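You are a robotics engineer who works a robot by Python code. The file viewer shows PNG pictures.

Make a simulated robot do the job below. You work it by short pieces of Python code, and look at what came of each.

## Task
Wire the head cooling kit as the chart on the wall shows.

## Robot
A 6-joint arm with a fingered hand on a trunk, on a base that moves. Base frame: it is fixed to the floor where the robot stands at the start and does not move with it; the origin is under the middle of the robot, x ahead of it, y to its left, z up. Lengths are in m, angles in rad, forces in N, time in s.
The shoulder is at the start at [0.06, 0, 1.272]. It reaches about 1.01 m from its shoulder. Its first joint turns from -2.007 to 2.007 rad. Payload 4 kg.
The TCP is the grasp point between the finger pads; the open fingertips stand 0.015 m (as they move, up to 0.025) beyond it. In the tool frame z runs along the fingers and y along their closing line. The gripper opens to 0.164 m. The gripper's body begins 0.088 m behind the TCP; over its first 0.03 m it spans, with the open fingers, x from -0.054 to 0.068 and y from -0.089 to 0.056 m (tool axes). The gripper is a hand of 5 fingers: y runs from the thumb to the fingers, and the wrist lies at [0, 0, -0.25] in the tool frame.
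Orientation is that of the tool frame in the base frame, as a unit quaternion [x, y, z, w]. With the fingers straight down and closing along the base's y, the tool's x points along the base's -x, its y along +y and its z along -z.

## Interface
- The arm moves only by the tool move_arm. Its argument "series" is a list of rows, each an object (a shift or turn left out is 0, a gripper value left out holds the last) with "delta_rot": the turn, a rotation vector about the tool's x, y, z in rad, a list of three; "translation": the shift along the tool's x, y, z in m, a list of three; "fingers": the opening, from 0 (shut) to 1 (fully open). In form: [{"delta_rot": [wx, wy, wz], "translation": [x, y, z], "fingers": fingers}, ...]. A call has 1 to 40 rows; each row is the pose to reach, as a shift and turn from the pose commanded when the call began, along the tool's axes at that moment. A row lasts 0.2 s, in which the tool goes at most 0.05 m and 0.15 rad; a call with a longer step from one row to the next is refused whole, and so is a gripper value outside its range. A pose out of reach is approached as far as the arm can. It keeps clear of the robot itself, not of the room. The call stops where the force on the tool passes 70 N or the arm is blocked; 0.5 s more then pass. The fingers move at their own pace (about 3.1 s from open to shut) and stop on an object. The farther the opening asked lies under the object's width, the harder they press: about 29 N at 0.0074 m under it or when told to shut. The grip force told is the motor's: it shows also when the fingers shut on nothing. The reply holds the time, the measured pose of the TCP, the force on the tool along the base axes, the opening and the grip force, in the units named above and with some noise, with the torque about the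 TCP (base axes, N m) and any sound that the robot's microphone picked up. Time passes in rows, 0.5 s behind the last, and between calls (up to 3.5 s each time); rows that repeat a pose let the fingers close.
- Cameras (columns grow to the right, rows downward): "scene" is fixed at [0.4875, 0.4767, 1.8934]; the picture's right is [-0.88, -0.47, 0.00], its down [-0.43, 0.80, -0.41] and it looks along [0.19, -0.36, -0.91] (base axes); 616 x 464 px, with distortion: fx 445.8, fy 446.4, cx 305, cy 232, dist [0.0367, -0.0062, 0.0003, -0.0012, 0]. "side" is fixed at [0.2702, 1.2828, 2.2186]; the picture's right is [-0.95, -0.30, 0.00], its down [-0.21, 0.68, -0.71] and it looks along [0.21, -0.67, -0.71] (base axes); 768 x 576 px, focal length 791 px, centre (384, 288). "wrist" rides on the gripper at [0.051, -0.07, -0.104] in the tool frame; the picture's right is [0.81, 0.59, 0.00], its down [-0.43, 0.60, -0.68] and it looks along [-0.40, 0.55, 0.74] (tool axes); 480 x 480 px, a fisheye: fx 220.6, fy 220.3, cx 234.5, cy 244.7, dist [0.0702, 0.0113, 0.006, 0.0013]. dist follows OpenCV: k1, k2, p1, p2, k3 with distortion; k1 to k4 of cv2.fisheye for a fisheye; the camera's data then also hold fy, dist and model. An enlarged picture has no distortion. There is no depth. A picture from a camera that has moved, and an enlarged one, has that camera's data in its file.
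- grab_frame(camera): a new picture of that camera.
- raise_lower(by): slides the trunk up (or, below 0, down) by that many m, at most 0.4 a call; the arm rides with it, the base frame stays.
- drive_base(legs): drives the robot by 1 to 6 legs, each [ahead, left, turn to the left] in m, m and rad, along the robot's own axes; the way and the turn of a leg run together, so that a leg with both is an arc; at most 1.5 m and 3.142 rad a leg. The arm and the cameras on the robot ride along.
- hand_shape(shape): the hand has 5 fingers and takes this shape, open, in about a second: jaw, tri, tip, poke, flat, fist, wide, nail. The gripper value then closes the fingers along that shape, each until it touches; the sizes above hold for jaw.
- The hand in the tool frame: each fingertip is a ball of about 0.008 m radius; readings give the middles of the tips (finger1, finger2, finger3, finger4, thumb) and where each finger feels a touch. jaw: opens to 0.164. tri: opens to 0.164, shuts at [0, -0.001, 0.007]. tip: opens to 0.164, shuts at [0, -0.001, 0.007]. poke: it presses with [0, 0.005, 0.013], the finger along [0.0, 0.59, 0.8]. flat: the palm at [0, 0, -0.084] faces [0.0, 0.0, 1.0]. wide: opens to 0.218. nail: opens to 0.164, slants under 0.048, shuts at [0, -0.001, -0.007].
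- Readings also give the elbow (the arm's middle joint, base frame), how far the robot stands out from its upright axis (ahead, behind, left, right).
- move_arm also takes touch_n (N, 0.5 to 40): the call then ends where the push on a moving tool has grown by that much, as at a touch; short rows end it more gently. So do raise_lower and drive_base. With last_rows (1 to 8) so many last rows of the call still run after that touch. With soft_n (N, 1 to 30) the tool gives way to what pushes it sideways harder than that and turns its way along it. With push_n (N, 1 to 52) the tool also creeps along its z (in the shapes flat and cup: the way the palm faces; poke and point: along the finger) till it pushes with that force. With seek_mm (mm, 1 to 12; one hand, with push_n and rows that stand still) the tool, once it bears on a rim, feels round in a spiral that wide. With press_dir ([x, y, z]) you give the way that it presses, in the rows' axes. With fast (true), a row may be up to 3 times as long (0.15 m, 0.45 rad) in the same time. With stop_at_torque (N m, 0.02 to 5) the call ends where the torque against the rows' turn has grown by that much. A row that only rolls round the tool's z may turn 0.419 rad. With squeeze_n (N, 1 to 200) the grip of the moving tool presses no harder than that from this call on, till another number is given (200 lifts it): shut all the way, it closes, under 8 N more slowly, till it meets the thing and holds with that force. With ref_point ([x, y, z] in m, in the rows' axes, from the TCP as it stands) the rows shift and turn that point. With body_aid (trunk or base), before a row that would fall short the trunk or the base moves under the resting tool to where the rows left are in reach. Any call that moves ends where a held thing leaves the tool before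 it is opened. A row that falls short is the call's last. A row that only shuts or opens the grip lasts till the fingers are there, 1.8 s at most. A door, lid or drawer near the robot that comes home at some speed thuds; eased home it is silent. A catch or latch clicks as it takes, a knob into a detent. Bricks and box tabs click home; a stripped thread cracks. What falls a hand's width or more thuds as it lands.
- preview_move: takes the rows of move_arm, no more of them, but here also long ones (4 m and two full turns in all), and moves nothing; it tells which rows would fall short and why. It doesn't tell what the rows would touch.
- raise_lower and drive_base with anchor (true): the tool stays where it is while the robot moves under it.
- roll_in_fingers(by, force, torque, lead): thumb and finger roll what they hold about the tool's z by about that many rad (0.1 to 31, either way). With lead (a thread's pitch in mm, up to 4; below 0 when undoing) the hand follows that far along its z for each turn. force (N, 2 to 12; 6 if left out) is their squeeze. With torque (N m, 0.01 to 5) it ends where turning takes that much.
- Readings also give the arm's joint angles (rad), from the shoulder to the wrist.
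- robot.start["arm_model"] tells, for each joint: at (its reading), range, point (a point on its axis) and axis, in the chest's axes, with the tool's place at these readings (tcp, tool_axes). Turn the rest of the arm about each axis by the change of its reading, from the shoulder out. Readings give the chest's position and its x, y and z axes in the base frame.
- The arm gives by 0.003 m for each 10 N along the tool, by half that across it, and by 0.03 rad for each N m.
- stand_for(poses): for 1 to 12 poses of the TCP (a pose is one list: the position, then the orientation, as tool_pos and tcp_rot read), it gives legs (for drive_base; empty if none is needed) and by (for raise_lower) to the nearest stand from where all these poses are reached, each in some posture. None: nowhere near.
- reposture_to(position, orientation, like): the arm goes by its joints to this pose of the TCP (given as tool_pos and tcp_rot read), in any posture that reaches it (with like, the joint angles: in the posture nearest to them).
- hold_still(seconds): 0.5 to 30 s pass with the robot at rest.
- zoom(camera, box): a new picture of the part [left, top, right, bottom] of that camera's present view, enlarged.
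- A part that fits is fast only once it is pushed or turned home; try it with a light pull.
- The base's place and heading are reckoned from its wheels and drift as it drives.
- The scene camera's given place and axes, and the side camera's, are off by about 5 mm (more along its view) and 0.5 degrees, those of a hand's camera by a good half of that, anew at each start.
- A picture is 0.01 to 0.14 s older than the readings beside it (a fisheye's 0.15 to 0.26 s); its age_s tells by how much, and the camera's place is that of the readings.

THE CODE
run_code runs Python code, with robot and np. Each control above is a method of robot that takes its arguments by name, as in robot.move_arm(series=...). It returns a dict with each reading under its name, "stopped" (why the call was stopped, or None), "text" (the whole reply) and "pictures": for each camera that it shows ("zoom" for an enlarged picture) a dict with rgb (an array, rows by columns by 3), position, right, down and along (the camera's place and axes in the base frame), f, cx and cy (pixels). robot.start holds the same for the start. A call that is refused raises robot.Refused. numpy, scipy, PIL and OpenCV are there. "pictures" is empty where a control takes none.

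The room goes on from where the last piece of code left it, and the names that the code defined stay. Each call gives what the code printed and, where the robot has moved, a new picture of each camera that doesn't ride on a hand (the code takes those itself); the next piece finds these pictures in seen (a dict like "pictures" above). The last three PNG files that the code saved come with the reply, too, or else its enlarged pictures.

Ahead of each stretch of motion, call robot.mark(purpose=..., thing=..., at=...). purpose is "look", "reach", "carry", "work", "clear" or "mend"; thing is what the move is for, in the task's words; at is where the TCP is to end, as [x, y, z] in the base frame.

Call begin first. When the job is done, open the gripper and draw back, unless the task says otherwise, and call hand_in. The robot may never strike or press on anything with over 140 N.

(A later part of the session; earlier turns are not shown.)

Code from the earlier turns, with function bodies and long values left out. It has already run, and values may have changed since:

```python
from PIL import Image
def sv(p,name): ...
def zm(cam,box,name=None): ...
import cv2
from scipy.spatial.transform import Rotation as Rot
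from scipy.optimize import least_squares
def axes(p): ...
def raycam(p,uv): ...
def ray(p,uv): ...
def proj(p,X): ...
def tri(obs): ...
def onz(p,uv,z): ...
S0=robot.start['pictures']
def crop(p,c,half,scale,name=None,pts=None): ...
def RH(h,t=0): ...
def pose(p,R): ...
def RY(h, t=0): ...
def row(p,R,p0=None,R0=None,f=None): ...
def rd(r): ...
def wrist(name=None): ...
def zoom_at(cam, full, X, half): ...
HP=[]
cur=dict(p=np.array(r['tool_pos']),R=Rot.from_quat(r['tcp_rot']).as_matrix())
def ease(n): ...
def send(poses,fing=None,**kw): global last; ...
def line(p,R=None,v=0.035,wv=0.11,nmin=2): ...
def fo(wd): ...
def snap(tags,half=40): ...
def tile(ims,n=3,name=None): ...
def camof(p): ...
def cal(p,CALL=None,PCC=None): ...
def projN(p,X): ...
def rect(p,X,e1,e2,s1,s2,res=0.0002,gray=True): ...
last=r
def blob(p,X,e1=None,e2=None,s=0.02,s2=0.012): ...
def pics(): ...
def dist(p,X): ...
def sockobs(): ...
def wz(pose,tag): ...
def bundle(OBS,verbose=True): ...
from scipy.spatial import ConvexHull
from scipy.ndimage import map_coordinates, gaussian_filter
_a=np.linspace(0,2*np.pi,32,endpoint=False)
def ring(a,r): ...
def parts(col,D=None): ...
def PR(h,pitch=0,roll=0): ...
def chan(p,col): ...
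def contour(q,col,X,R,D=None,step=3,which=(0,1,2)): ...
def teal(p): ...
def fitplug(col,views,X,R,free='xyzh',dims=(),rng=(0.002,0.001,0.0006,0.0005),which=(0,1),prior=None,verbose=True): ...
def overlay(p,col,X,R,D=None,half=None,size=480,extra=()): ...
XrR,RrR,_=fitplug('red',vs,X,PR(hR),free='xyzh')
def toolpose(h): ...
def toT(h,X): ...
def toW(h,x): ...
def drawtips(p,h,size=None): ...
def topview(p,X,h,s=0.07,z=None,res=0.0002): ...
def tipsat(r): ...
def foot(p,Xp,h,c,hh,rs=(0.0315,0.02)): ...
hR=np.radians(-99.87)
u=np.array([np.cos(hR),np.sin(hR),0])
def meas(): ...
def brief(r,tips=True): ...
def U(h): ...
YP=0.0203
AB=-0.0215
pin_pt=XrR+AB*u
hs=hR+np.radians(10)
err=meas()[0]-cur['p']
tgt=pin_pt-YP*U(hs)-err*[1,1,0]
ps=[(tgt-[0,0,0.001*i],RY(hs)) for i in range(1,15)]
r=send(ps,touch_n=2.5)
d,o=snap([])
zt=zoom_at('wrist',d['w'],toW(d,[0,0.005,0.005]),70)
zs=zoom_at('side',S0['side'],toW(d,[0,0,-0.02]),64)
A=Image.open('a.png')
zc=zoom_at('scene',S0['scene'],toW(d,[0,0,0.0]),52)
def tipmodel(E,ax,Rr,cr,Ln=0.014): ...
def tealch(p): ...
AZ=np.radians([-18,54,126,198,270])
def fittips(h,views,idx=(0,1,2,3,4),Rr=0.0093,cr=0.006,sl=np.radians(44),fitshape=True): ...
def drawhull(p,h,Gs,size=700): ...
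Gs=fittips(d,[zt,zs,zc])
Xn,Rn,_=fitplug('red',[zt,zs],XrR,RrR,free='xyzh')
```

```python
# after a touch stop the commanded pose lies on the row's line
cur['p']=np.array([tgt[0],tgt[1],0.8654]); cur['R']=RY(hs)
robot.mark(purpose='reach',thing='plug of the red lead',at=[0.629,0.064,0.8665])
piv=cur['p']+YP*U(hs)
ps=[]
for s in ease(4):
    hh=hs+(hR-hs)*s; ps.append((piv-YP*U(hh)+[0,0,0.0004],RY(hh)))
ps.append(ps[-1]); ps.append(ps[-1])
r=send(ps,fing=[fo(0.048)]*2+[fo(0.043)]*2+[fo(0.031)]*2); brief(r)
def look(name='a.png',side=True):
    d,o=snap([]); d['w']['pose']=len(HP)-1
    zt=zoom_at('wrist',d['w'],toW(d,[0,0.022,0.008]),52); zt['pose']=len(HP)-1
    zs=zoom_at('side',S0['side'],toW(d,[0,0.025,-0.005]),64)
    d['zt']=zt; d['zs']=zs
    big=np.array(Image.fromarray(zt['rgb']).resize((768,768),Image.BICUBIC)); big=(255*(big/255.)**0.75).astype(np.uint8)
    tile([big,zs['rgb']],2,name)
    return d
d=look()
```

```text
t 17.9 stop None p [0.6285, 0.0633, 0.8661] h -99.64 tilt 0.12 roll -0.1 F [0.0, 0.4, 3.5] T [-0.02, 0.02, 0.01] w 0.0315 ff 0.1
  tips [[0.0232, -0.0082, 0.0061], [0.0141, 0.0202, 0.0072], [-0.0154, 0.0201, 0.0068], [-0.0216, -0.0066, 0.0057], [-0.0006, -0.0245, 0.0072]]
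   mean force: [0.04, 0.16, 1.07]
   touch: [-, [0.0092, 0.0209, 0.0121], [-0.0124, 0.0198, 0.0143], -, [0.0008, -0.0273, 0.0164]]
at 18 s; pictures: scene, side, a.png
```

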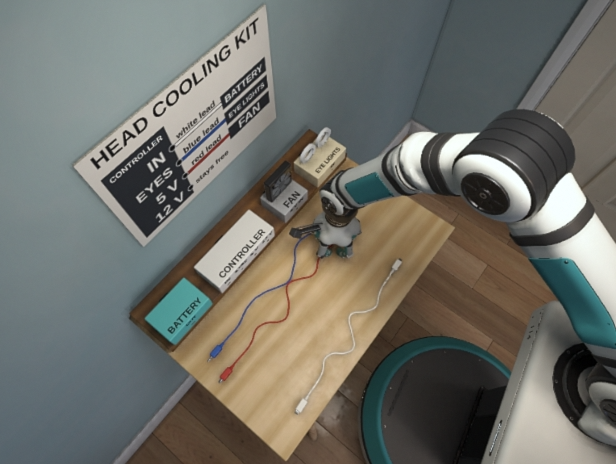

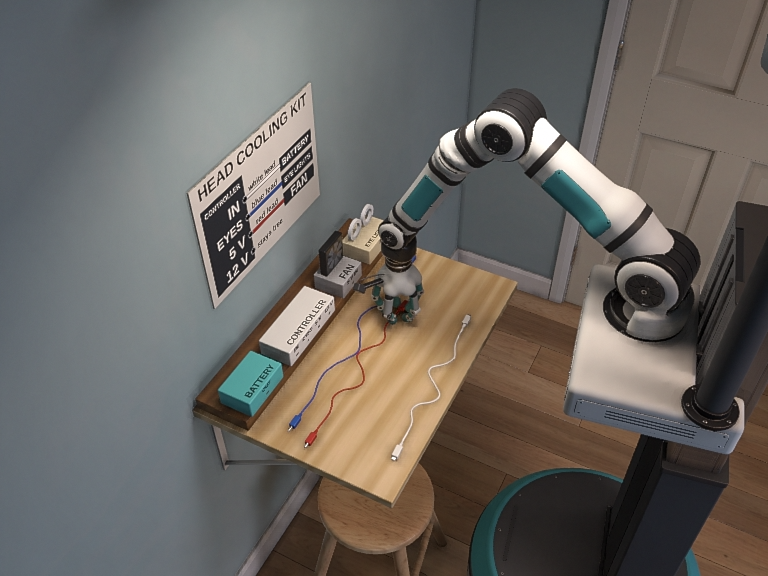

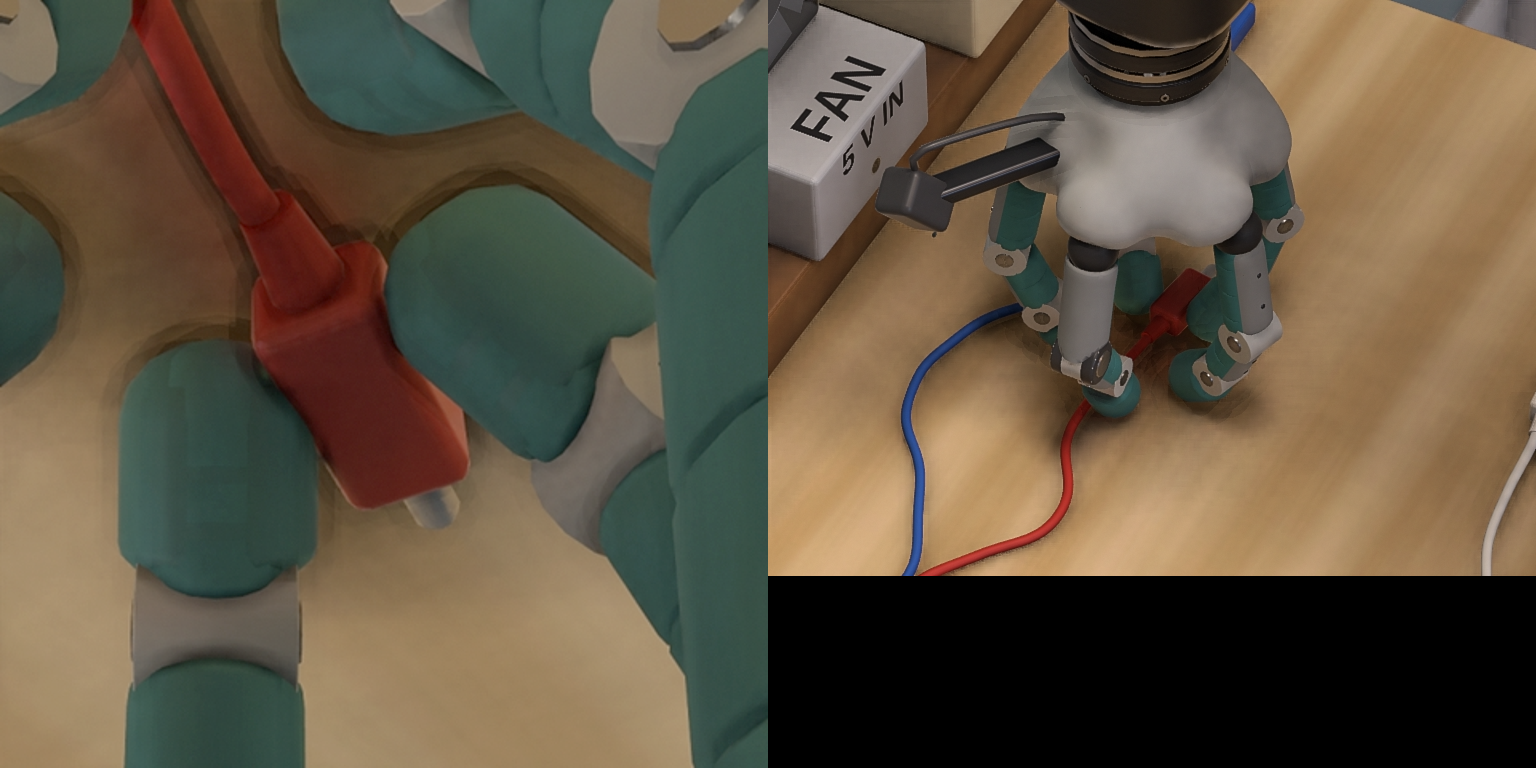

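```python
Xn,Rn,_=fitplug('red',[d['zt'],d['zs']],XrR,RrR,free='xyzhp'); print('plug in tool',toT(d,Xn))
ps=[(cur['p']+[0,0,0.0003],cur['R'])]*2
r=send(ps,fing=fo(0.021)); brief(r)
d=look()
Xn,Rn,_=fitplug('red',[d['zt'],d['zs']],Xn,Rn,free='xyzhp',rng=(0.003,0.002,0.001,0.0006)); print('plug in tool',toT(d,Xn))
tile([overlay(p,'red',Xn,Rn) for p in [d['zt'],d['zs']]],2,'b.png');
```

```text
red X [0.6184 0.0256 0.8548] h,pitch,roll [-109.76    0.77    0.21] n [106, 39] med 0.3 {}
plug in tool [-0.0037  0.0389  0.0114]
t 19.0 stop None p [0.6269, 0.0642, 0.8655] h -99.64 tilt 0.13 roll -0.22 F [-0.1, 0.6, -0.2] T [-0.02, -0.01, -0.03] w 0.0231 ff 10.0
  tips [[0.0088, -0.0017, 0.0011], [0.0129, 0.0098, 0.0023], [-0.0119, 0.0079, 0.0029], [-0.0058, -0.002, -0.0014], [0.0002, -0.0117, 0.0022]]
   touch: [[0.0058, 0.0003, 0.0039], [0.0068, 0.0083, 0.0043], [-0.0076, 0.007, 0.0043], -, -]
red X [0.6183 0.029  0.8572] h,pitch,roll [-107.11    2.58    0.14] n [33, 15] med 0.38 {}
plug in tool [-0.0026  0.0361  0.0084]
at 19 s; pictures: scene, side, a.png, b.png
```

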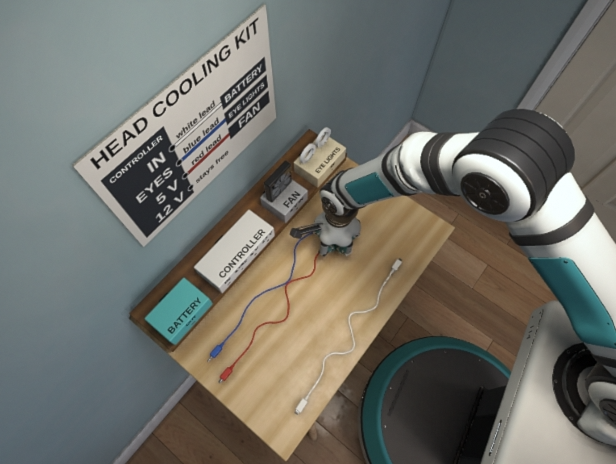

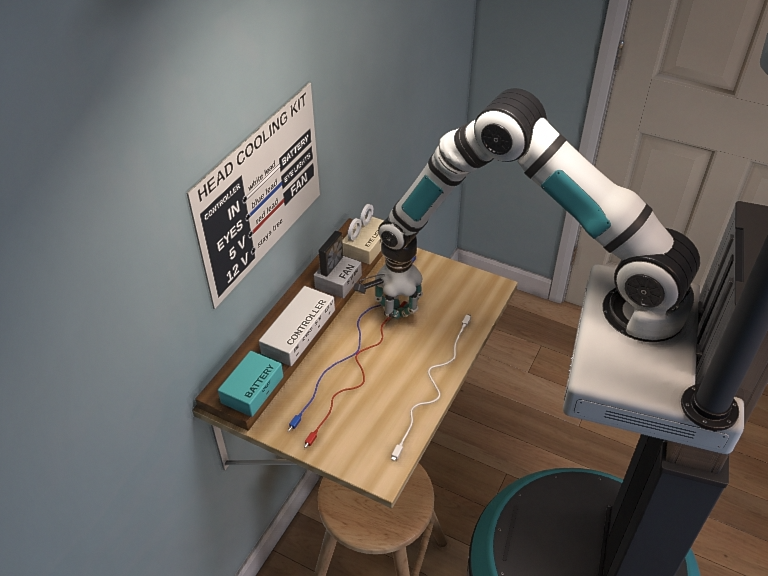

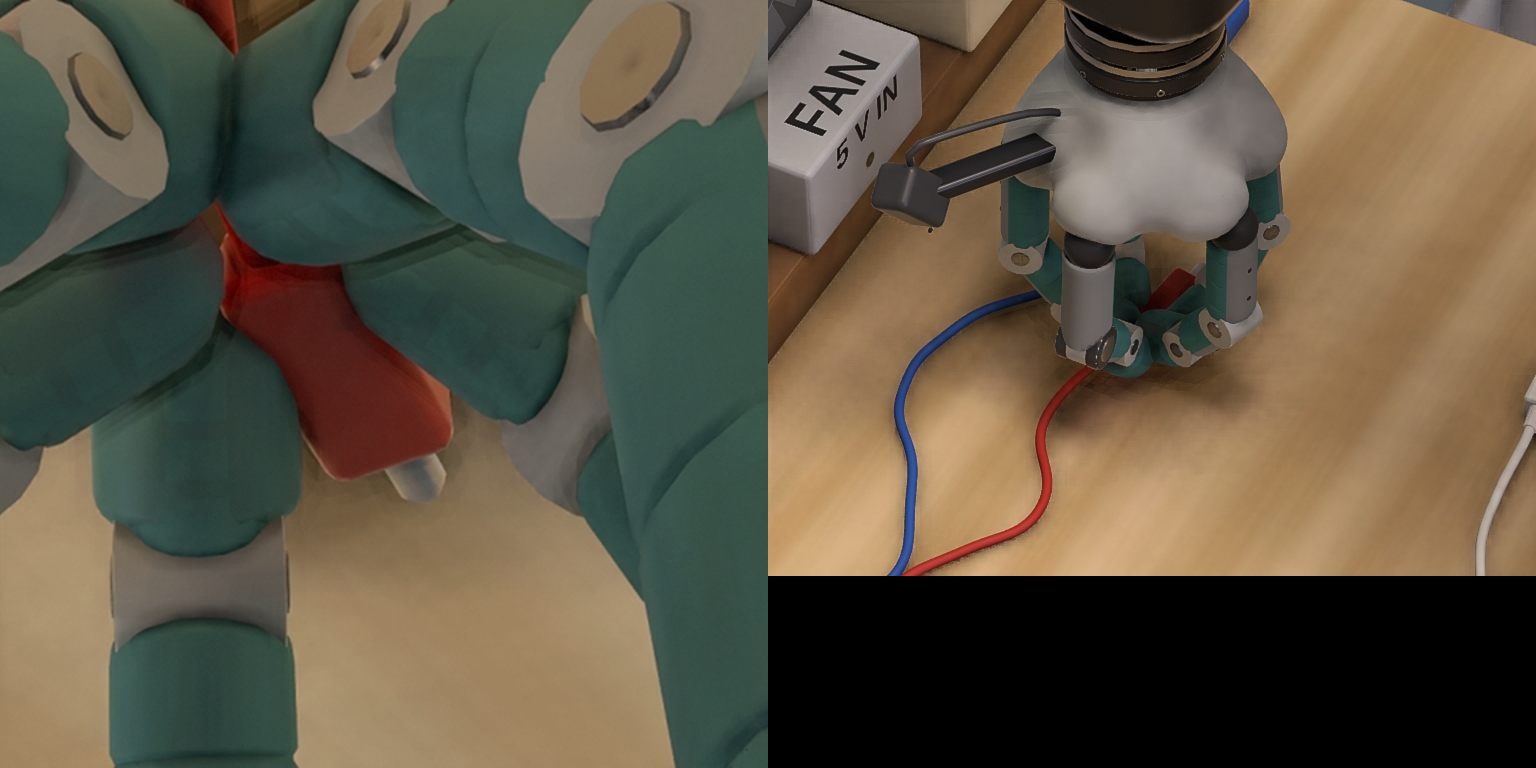

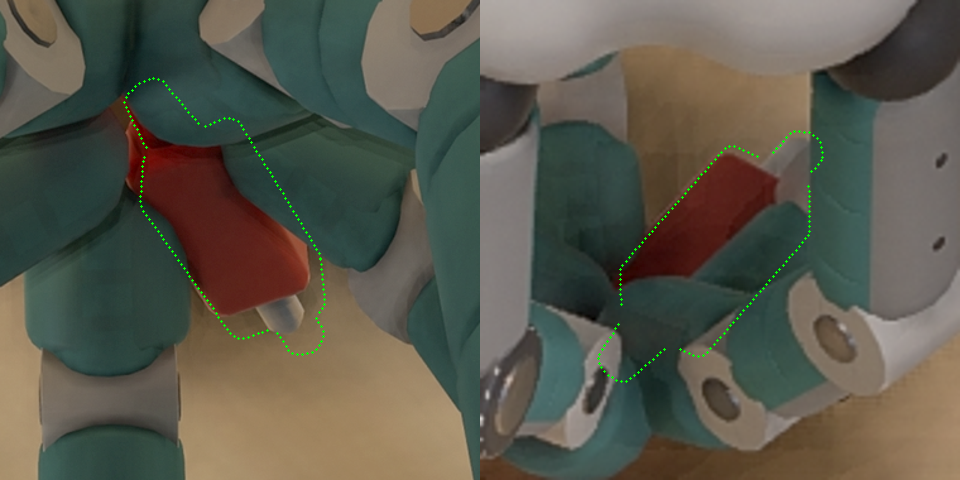

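```python
X0=toW(d,[-0.002,0.029,0.007])
Xn,Rn,_=fitplug('red',[d['zt'],d['zs']],X0,PR(np.radians(-103)),free='xyzhp',rng=(0.003,0.002,0.001,0.0006),which=(0,2)); print('plug in tool',toT(d,Xn))
zw=zoom_at('wrist',d['w'],toW(d,[0,0.025,-0.012]),75); zw['pose']=len(HP)-1
zc=zoom_at('scene',S0['scene'],toW(d,[0,0,0.0]),52)
tile([overlay(p,'red',Xn,Rn) for p in [d['zt'],d['zs']]],2,'b.png')
A=np.array(Image.fromarray(zw['rgb']).resize((960,960),Image.BICUBIC)); A=(255*(A/255.)**0.7).astype(np.uint8); Image.fromarray(A).save('a.png')
crop(d['zs'],(380,290),170,3,'c.png');
```

```text
red X [0.6193 0.0335 0.8569] h,pitch,roll [-109.91    2.07    0.24] n [84, 11] med 0.4 {}
plug in tool [-0.0024  0.0315  0.0087]
at 19 s; pictures: b.png, a.png, c.png
```

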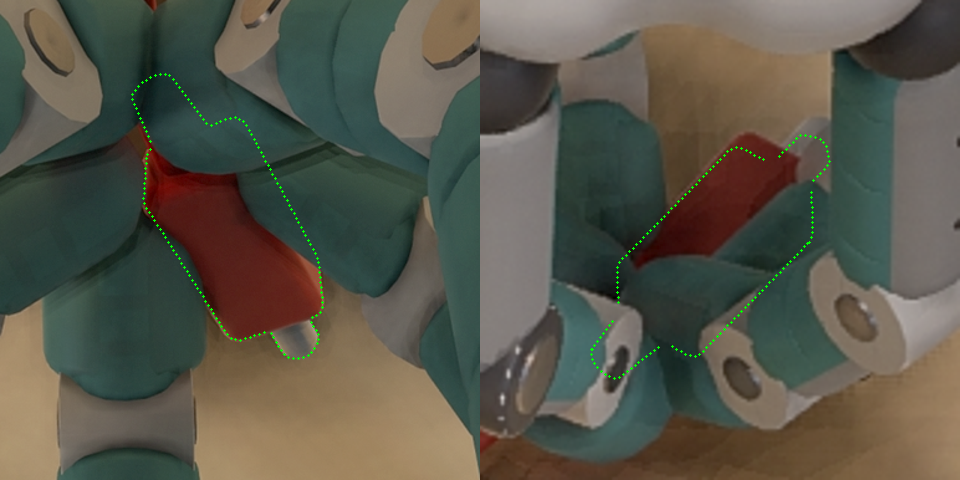

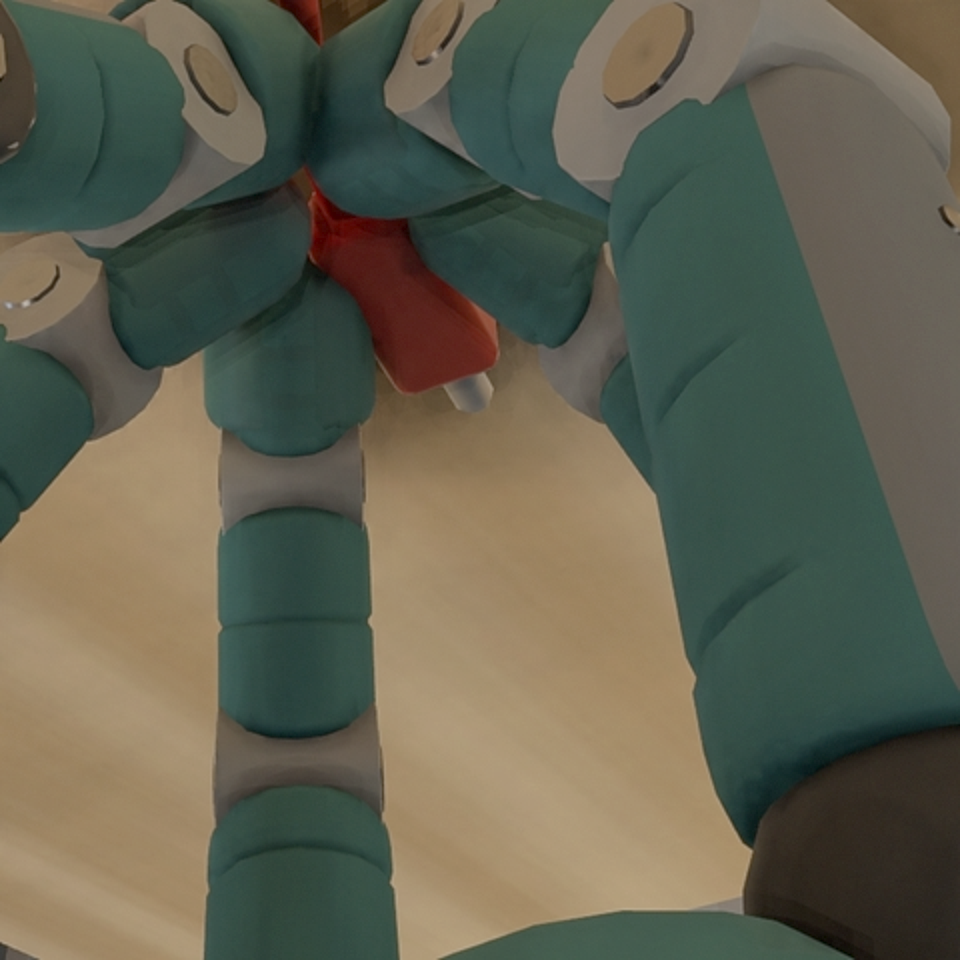

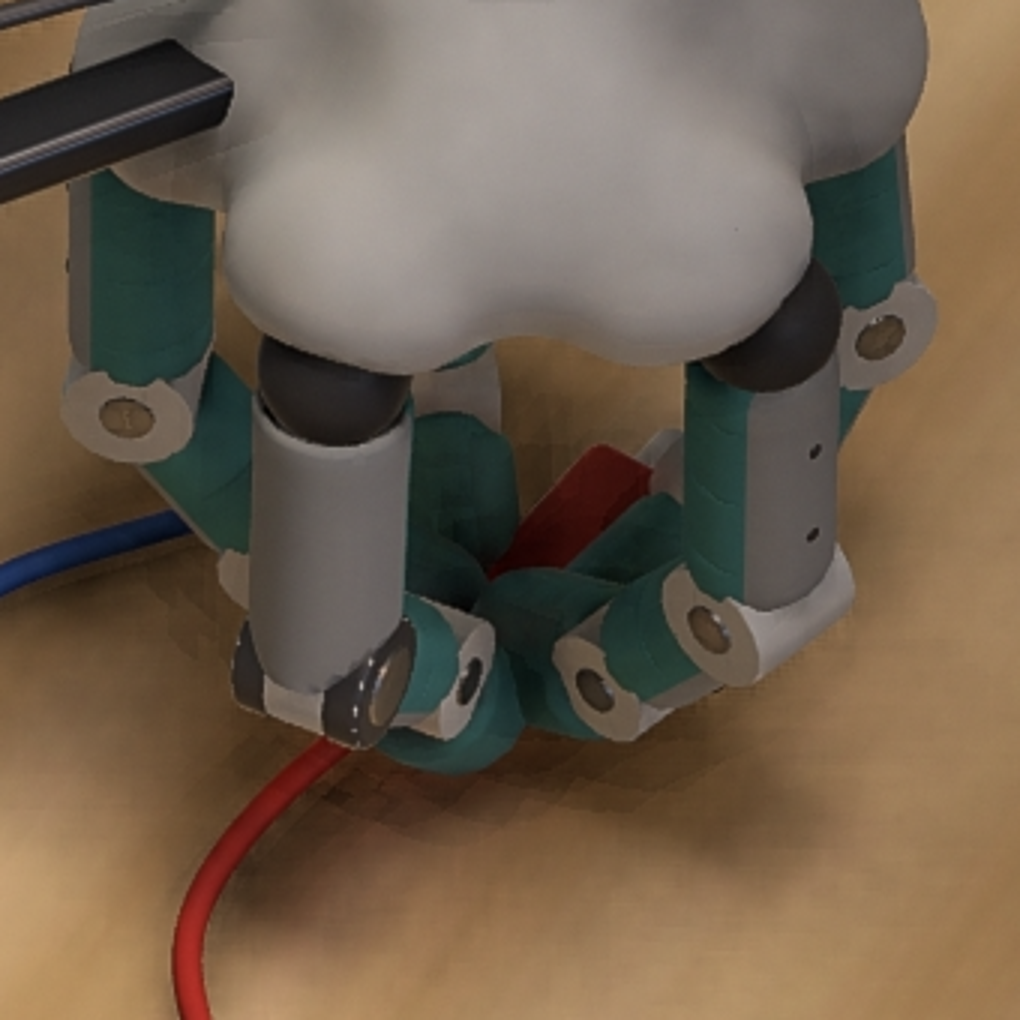

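```python
def onplane(h,p,uv,az,off):
    o,dv=ray(cal(p),uv); pp,R=toolpose(h); o=toT(h,o); dv=dv@R
    er=np.array([np.cos(np.radians(az)),np.sin(np.radians(az)),0]); et=np.array([-er[1],er[0],0])
    sgn=np.sign(o@et); t=(sgn*off-o@et)/(dv@et); Y=o+t*dv; return round(Y@er,4),round(Y[2],4)
for k,uv,az in [('f3k',(503.3,232.3),126),('f4k',(446.7,330),198),('f4d',(407.7,350),198),('f1k',(251.7,258.3),-18)]:
    print(k,onplane(d,d['zs'],uv,az,0.009))
for k,uv,az in [('thd',(210,80),-90),('f1d',(437,30),-18),('f1k',(648,55),-18),('f4d',(30,283),198)]:
    print(k,onplane(d,zw,(uv[0]/2,uv[1]/2),az,0.009))
```

```text
f3k (np.float64(0.0498), np.float64(-0.0342))
f4k (np.float64(0.0446), np.float64(-0.0351))
f4d (np.float64(0.0242), np.float64(-0.0087))
f1k (np.float64(0.0482), np.float64(-0.0375))
thd (np.float64(0.0268), np.float64(-0.0111))
f1d (np.float64(0.0313), np.float64(-0.0089))
f1k (np.float64(0.0497), np.float64(-0.0365))
f4d (np.float64(0.0276), np.float64(-0.0077))
at 19 s; pictures: none, as the robot has not moved
```

```python
robot.mark(purpose='mend',thing='plug of the red lead',at=[0.629,0.073,0.866])
r=send([(cur['p'],cur['R'])]*2,fing=fo(0.044)); brief(r)
d=look()
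Xn,Rn,_=fitplug('red',[d['zt'],d['zs']],toW(d,[-0.003,0.038,0.0114]),PR(np.radians(-108)),free='xyzh',rng=(0.004,0.003,0.002,0.001,0.0006)); print('plug in tool',toT(d,Xn))
tile([overlay(p,'red',Xn,Rn) for p in [d['zt'],d['zs']]],2,'b.png');
```

```text
t 20.1 stop None p [0.627, 0.0641, 0.8657] h -99.64 tilt 0.13 roll -0.22 F [0.4, -0.4, -0.1] T [-0.03, 0.03, -0.01] w 0.0447 ff 0.0
  tips [[0.0277, -0.0086, 0.0073], [0.0181, 0.0239, 0.0058], [-0.0179, 0.0251, 0.0063], [-0.0288, -0.0094, 0.007], [-0.0001, -0.0298, 0.0053]]
   mean force: [0.01, 0.06, -0.01]
red X [0.6179 0.0276 0.8537] h,pitch,roll [-109.16   -0.      0.  ] n [149, 55] med 0.71 {}
plug in tool [-0.0028  0.0374  0.0121]
at 20 s; pictures: scene, side, a.png, b.png
```

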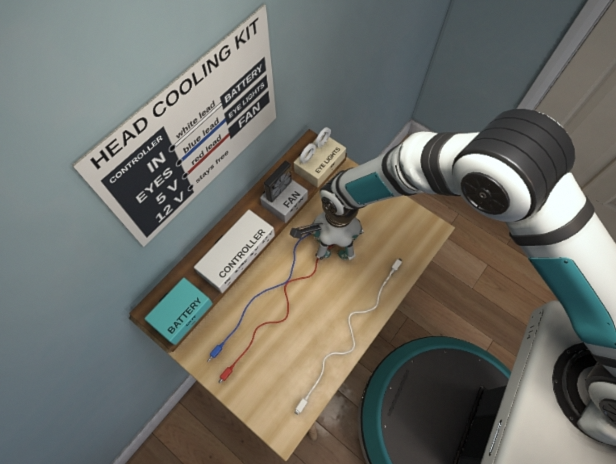

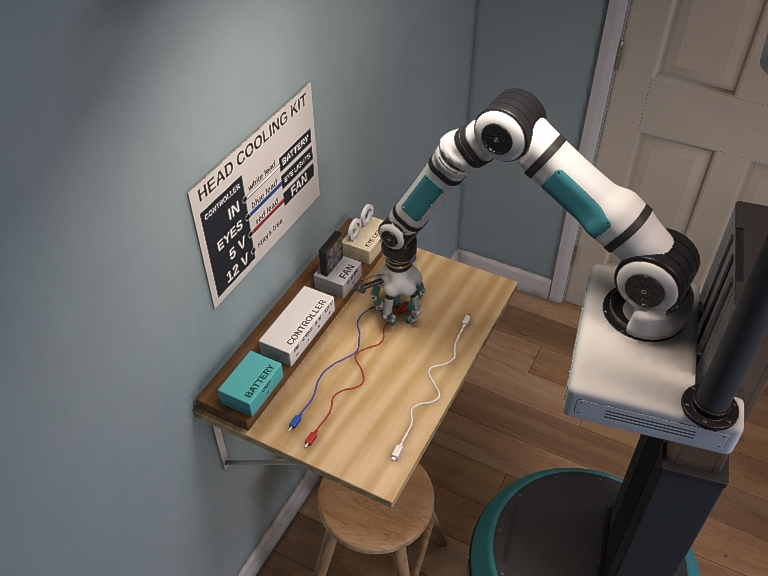

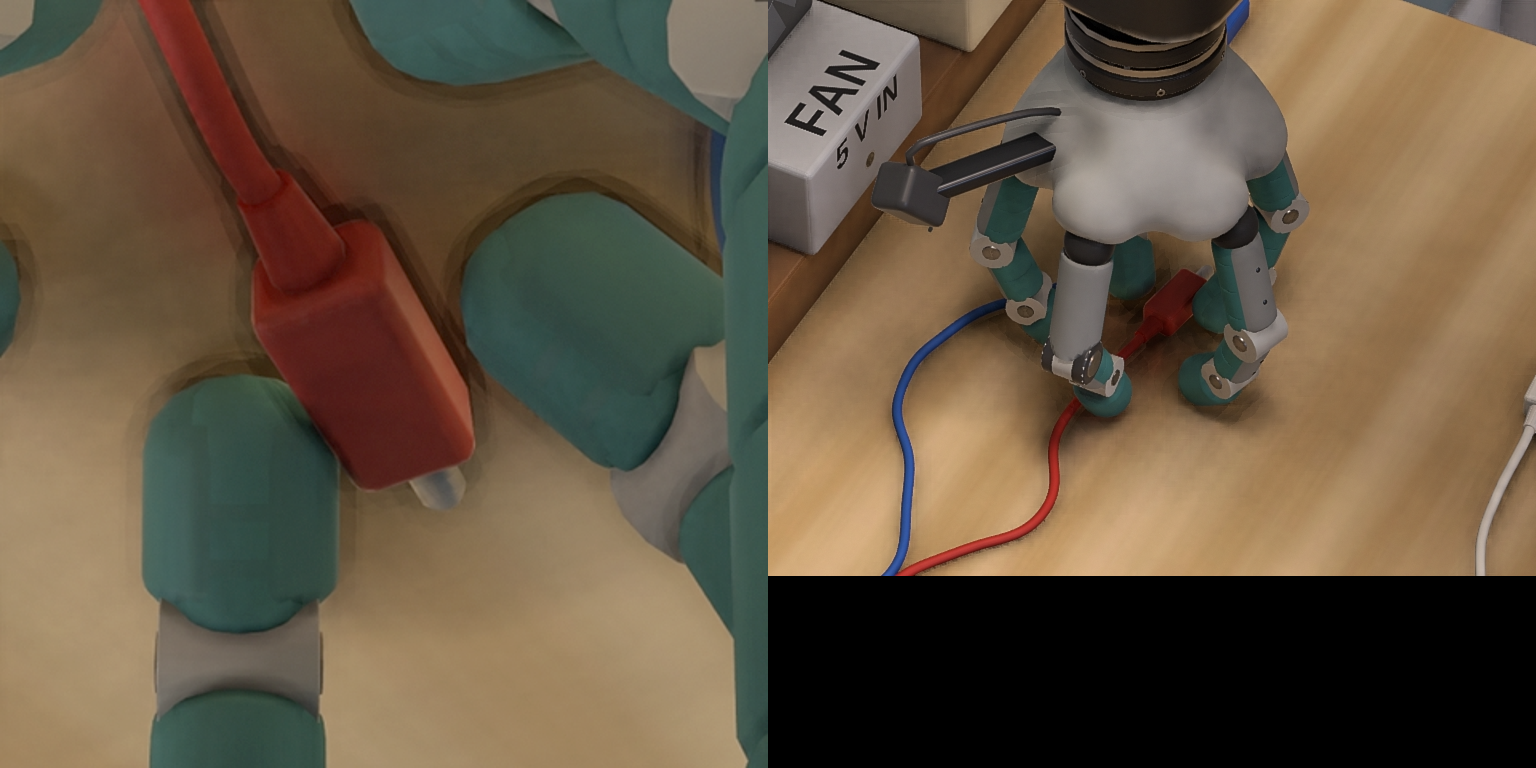

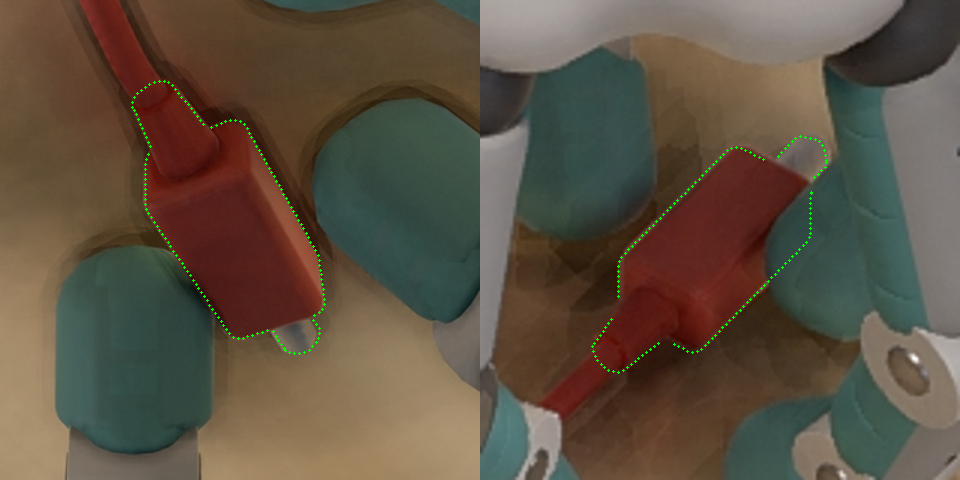

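```python
hP=np.radians(-109.2); XP=Xn.copy()
AB=-0.031
c=XP+(AB-0.0215)*U(hP); c[2]=0.866
zw=zoom_at('wrist',d['w'],toW(d,[0,-0.01,0.015]),90); zw['pose']=len(HP)-1
tile([foot(p,XP,hP,c,hP,rs=(0.031,0.026)) for p in [zw,d['zs']]],2,'a.png');
```

```text
at 20 s; pictures: a.png
```

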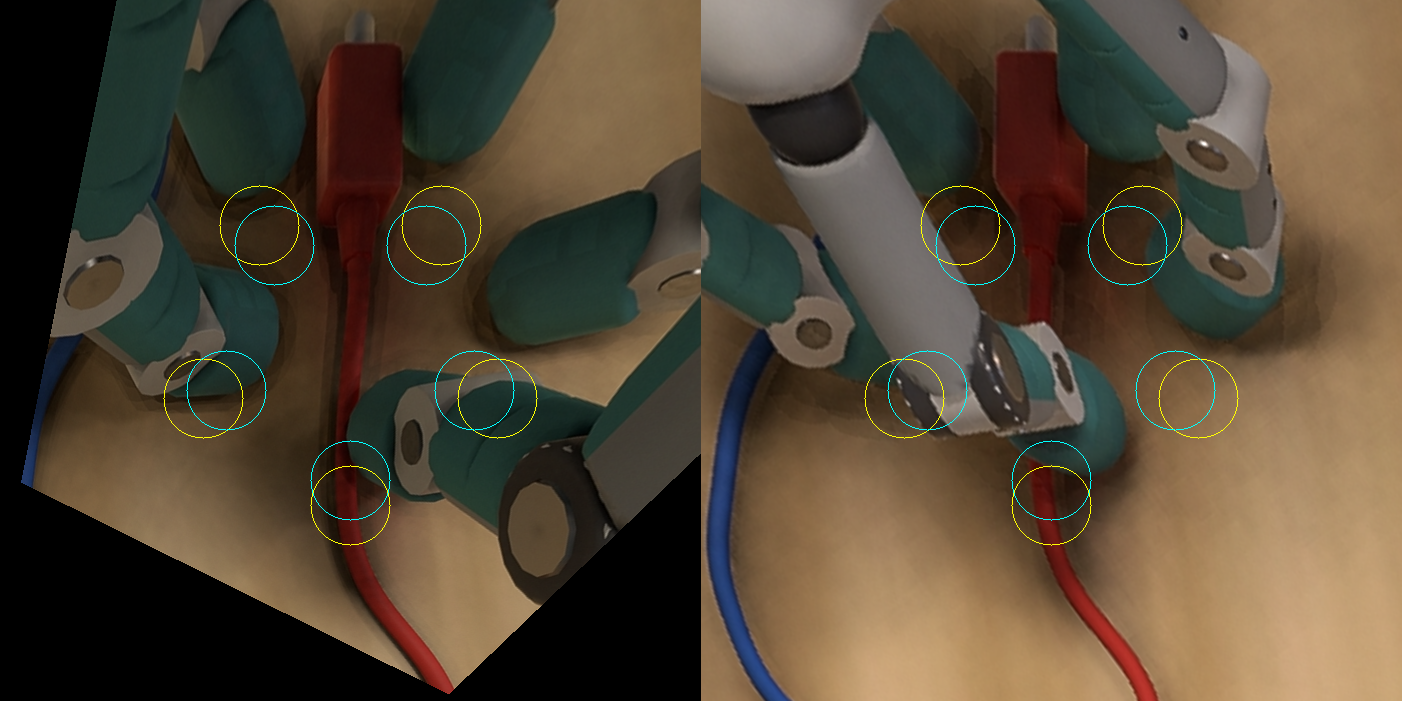

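```python
tl=np.radians(-3.0)
Rg=RY(hP,tl)
PINCH=np.array([-0.0005,0.0205,0.006])      # middle of the two front tips at first touch, tool frame
def grasp_tcp(XP,hP,Rg,ab=-0.031,zb=0.8593):
    B=XP+ab*U(hP); B[2]=zb
    return B-Rg@PINCH
g=grasp_tcp(XP,hP,Rg); err=meas()[0]-cur['p']; print(g,err,cur['p'])
gc=g-err*0.5
robot.mark(purpose='mend',thing='plug of the red lead',at=list(g))
p0,R0=cur['p'].copy(),cur['R'].copy(); rv=Rot.from_matrix(R0.T@Rg).as_rotvec()
ps=[]
for s,dz in [(0.1,0.004),(0.4,0.005),(0.8,0.004),(1,0.002),(1,0),(1,0)]:
    ps.append((p0+s*(gc-p0)+[0,0,dz],R0@Rot.from_rotvec(s*rv).as_matrix()))
r=send(ps,fing=[fo(0.044)]*3+[fo(0.040)]*3); brief(r)
d=look()
Xn,Rn,_=fitplug('red',[d['zt'],d['zs']],XP,PR(hP),free='xyzh',rng=(0.003,0.002,0.001,0.0006)); print('plug in tool',toT(d,Xn))
```

```text
[0.6352 0.0758 0.8664] [-0.003  -0.0012 -0.0004] [0.63   0.0653 0.8661]
t 21.7 stop None p [0.6361, 0.076, 0.8678] h -108.89 tilt -2.9 roll -0.02 F [0.0, -0.1, 0.5] T [0.01, -0.01, -0.01] w 0.041 ff 0.1
  tips [[0.025, -0.008, 0.0056], [0.0151, 0.0205, 0.0057], [-0.0146, 0.0209, 0.0065], [-0.0251, -0.0079, 0.0055], [0.0002, -0.027, 0.006]]
red X [0.6195 0.0279 0.8541] h,pitch,roll [-108.37   -0.      0.  ] n [105, 32] med 0.4 {}
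plug in tool [-0.0001  0.0515  0.0111]
at 22 s; pictures: scene, side, a.png
```

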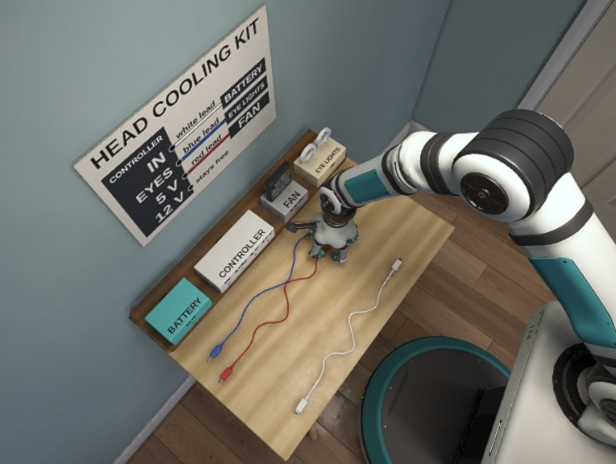

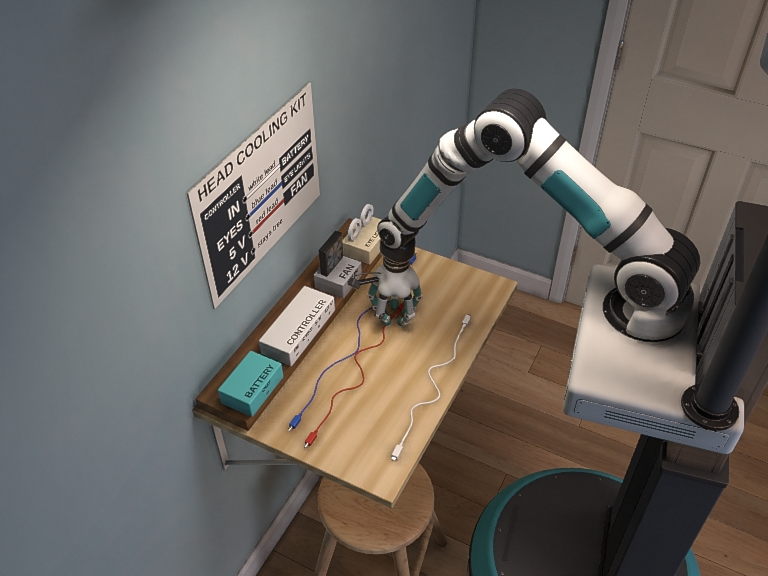

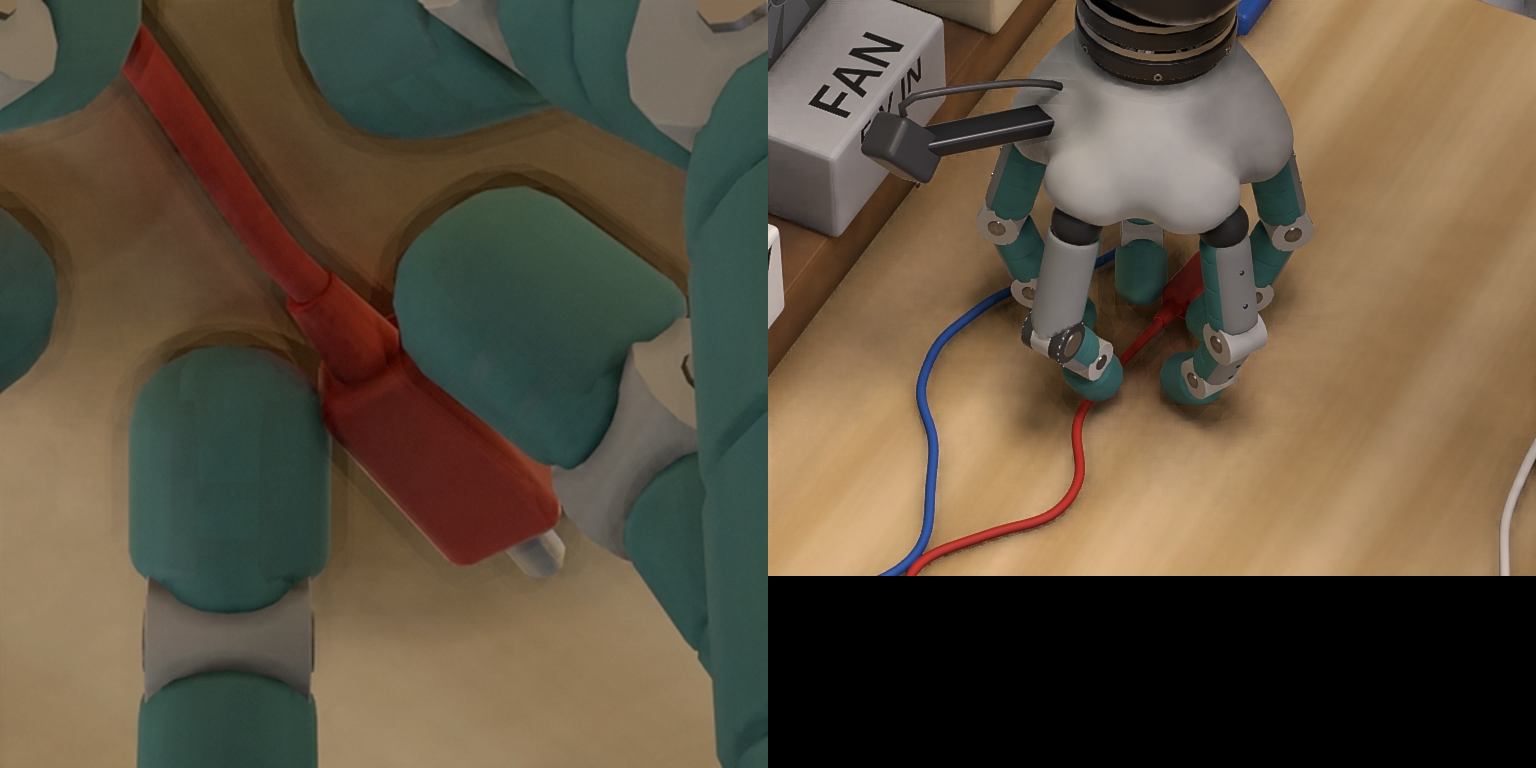

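```python
robot.mark(purpose='reach',thing='plug of the red lead',at=[0.6355,0.074,0.8665])
p1=cur['p']+0.002*U(hP)+[0,0,-0.0014]
r=send([(p1,cur['R'])]*2+[(p1,cur['R'])]*2,fing=[fo(0.040)]*2+[0,0],squeeze_n=5); brief(r)
d=look()
Xn,Rn,_=fitplug('red',[d['zt'],d['zs']],toW(d,[0,0.043,0.011]),PR(hP),free='xyzhp',rng=(0.004,0.003,0.002,0.001,0.0006),which=(0,1,2)); print('plug in tool',toT(d,Xn))
tile([overlay(p,'red',Xn,Rn) for p in [d['zt'],d['zs']]],2,'b.png');
```

```text
t 24.7 stop None p [0.6369, 0.0709, 0.8709] h -108.88 tilt -2.58 roll 0.15 F [-3.0, -3.2, 15.9] T [-0.2, 0.14, -0.04] w 0.0196 ff 5.0
  tips [[0.0071, -0.0054, 0.0107], [0.0067, 0.0054, 0.0115], [-0.0066, 0.0069, 0.011], [-0.0049, -0.0046, 0.01], [0.0007, -0.0297, 0.0068]]
   mean force: [-1.54, -0.11, 9.28]
   touch: [-, -, [-0.0049, 0.009, 0.0162], -, -]
red X [0.6168 0.0401 0.8631] h,pitch,roll [-135.83   11.92    4.99] n [8, 18] med 0.33 {}
plug in tool [-0.0091  0.0359  0.0061]
at 26 s; pictures: scene, side, a.png, b.png
```

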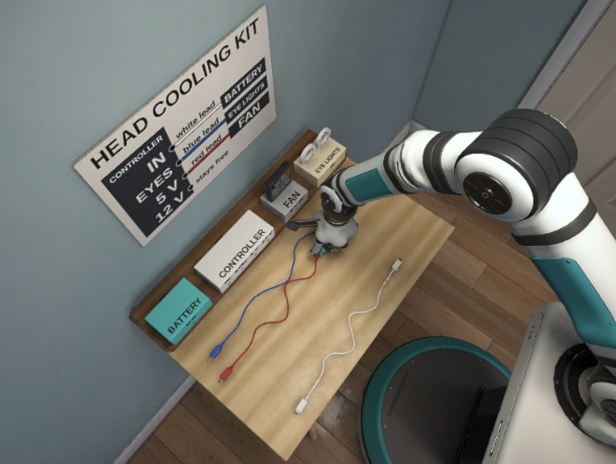

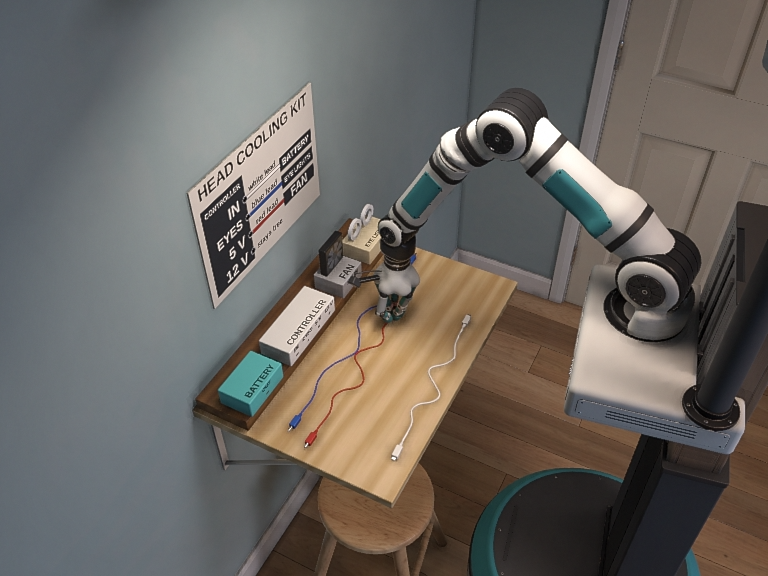

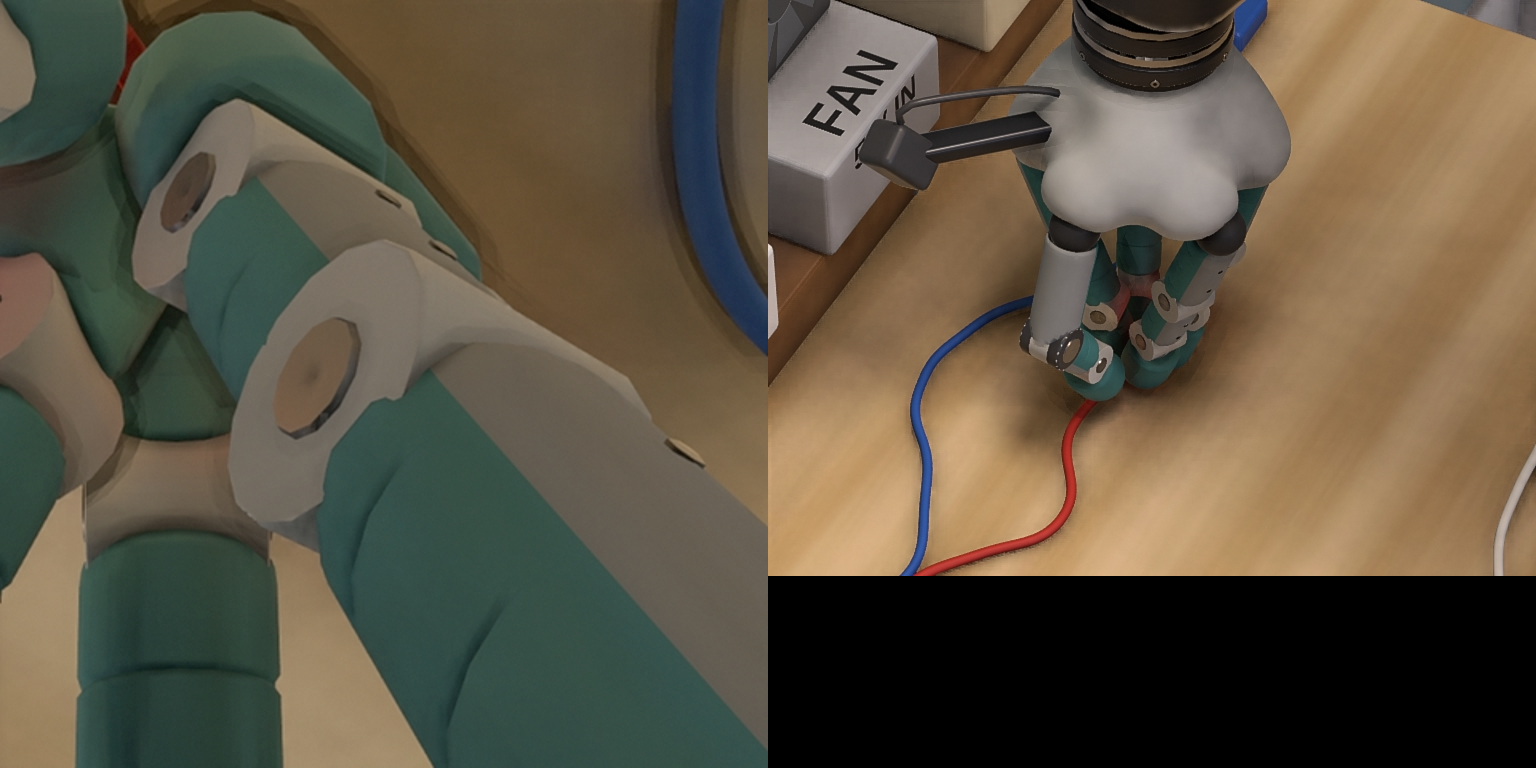

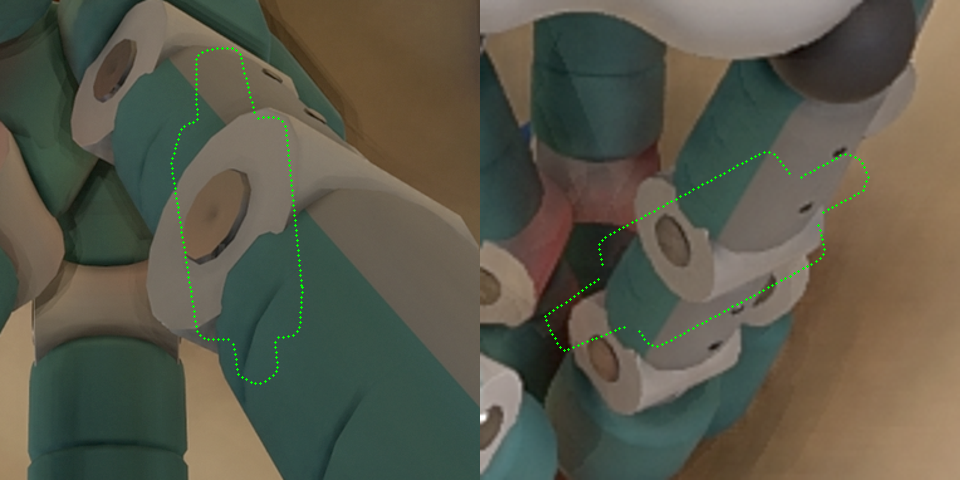

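```python
zc=zoom_at('scene',S0['scene'],toW(d,[0,0,0.0]),52)
zw=zoom_at('wrist',d['w'],toW(d,[0,0.0,0.0]),110); zw['pose']=len(HP)-1
A=np.array(Image.fromarray(zw['rgb']).resize((800,800),Image.BICUBIC)); A=(255*(A/255.)**0.7).astype(np.uint8)
tile([A,crop(d['zs'],(380,300),133,3)],2,'a.png'); sv(zc,'b.png')
```

```text
at 28 s; pictures: a.png, b.png
```

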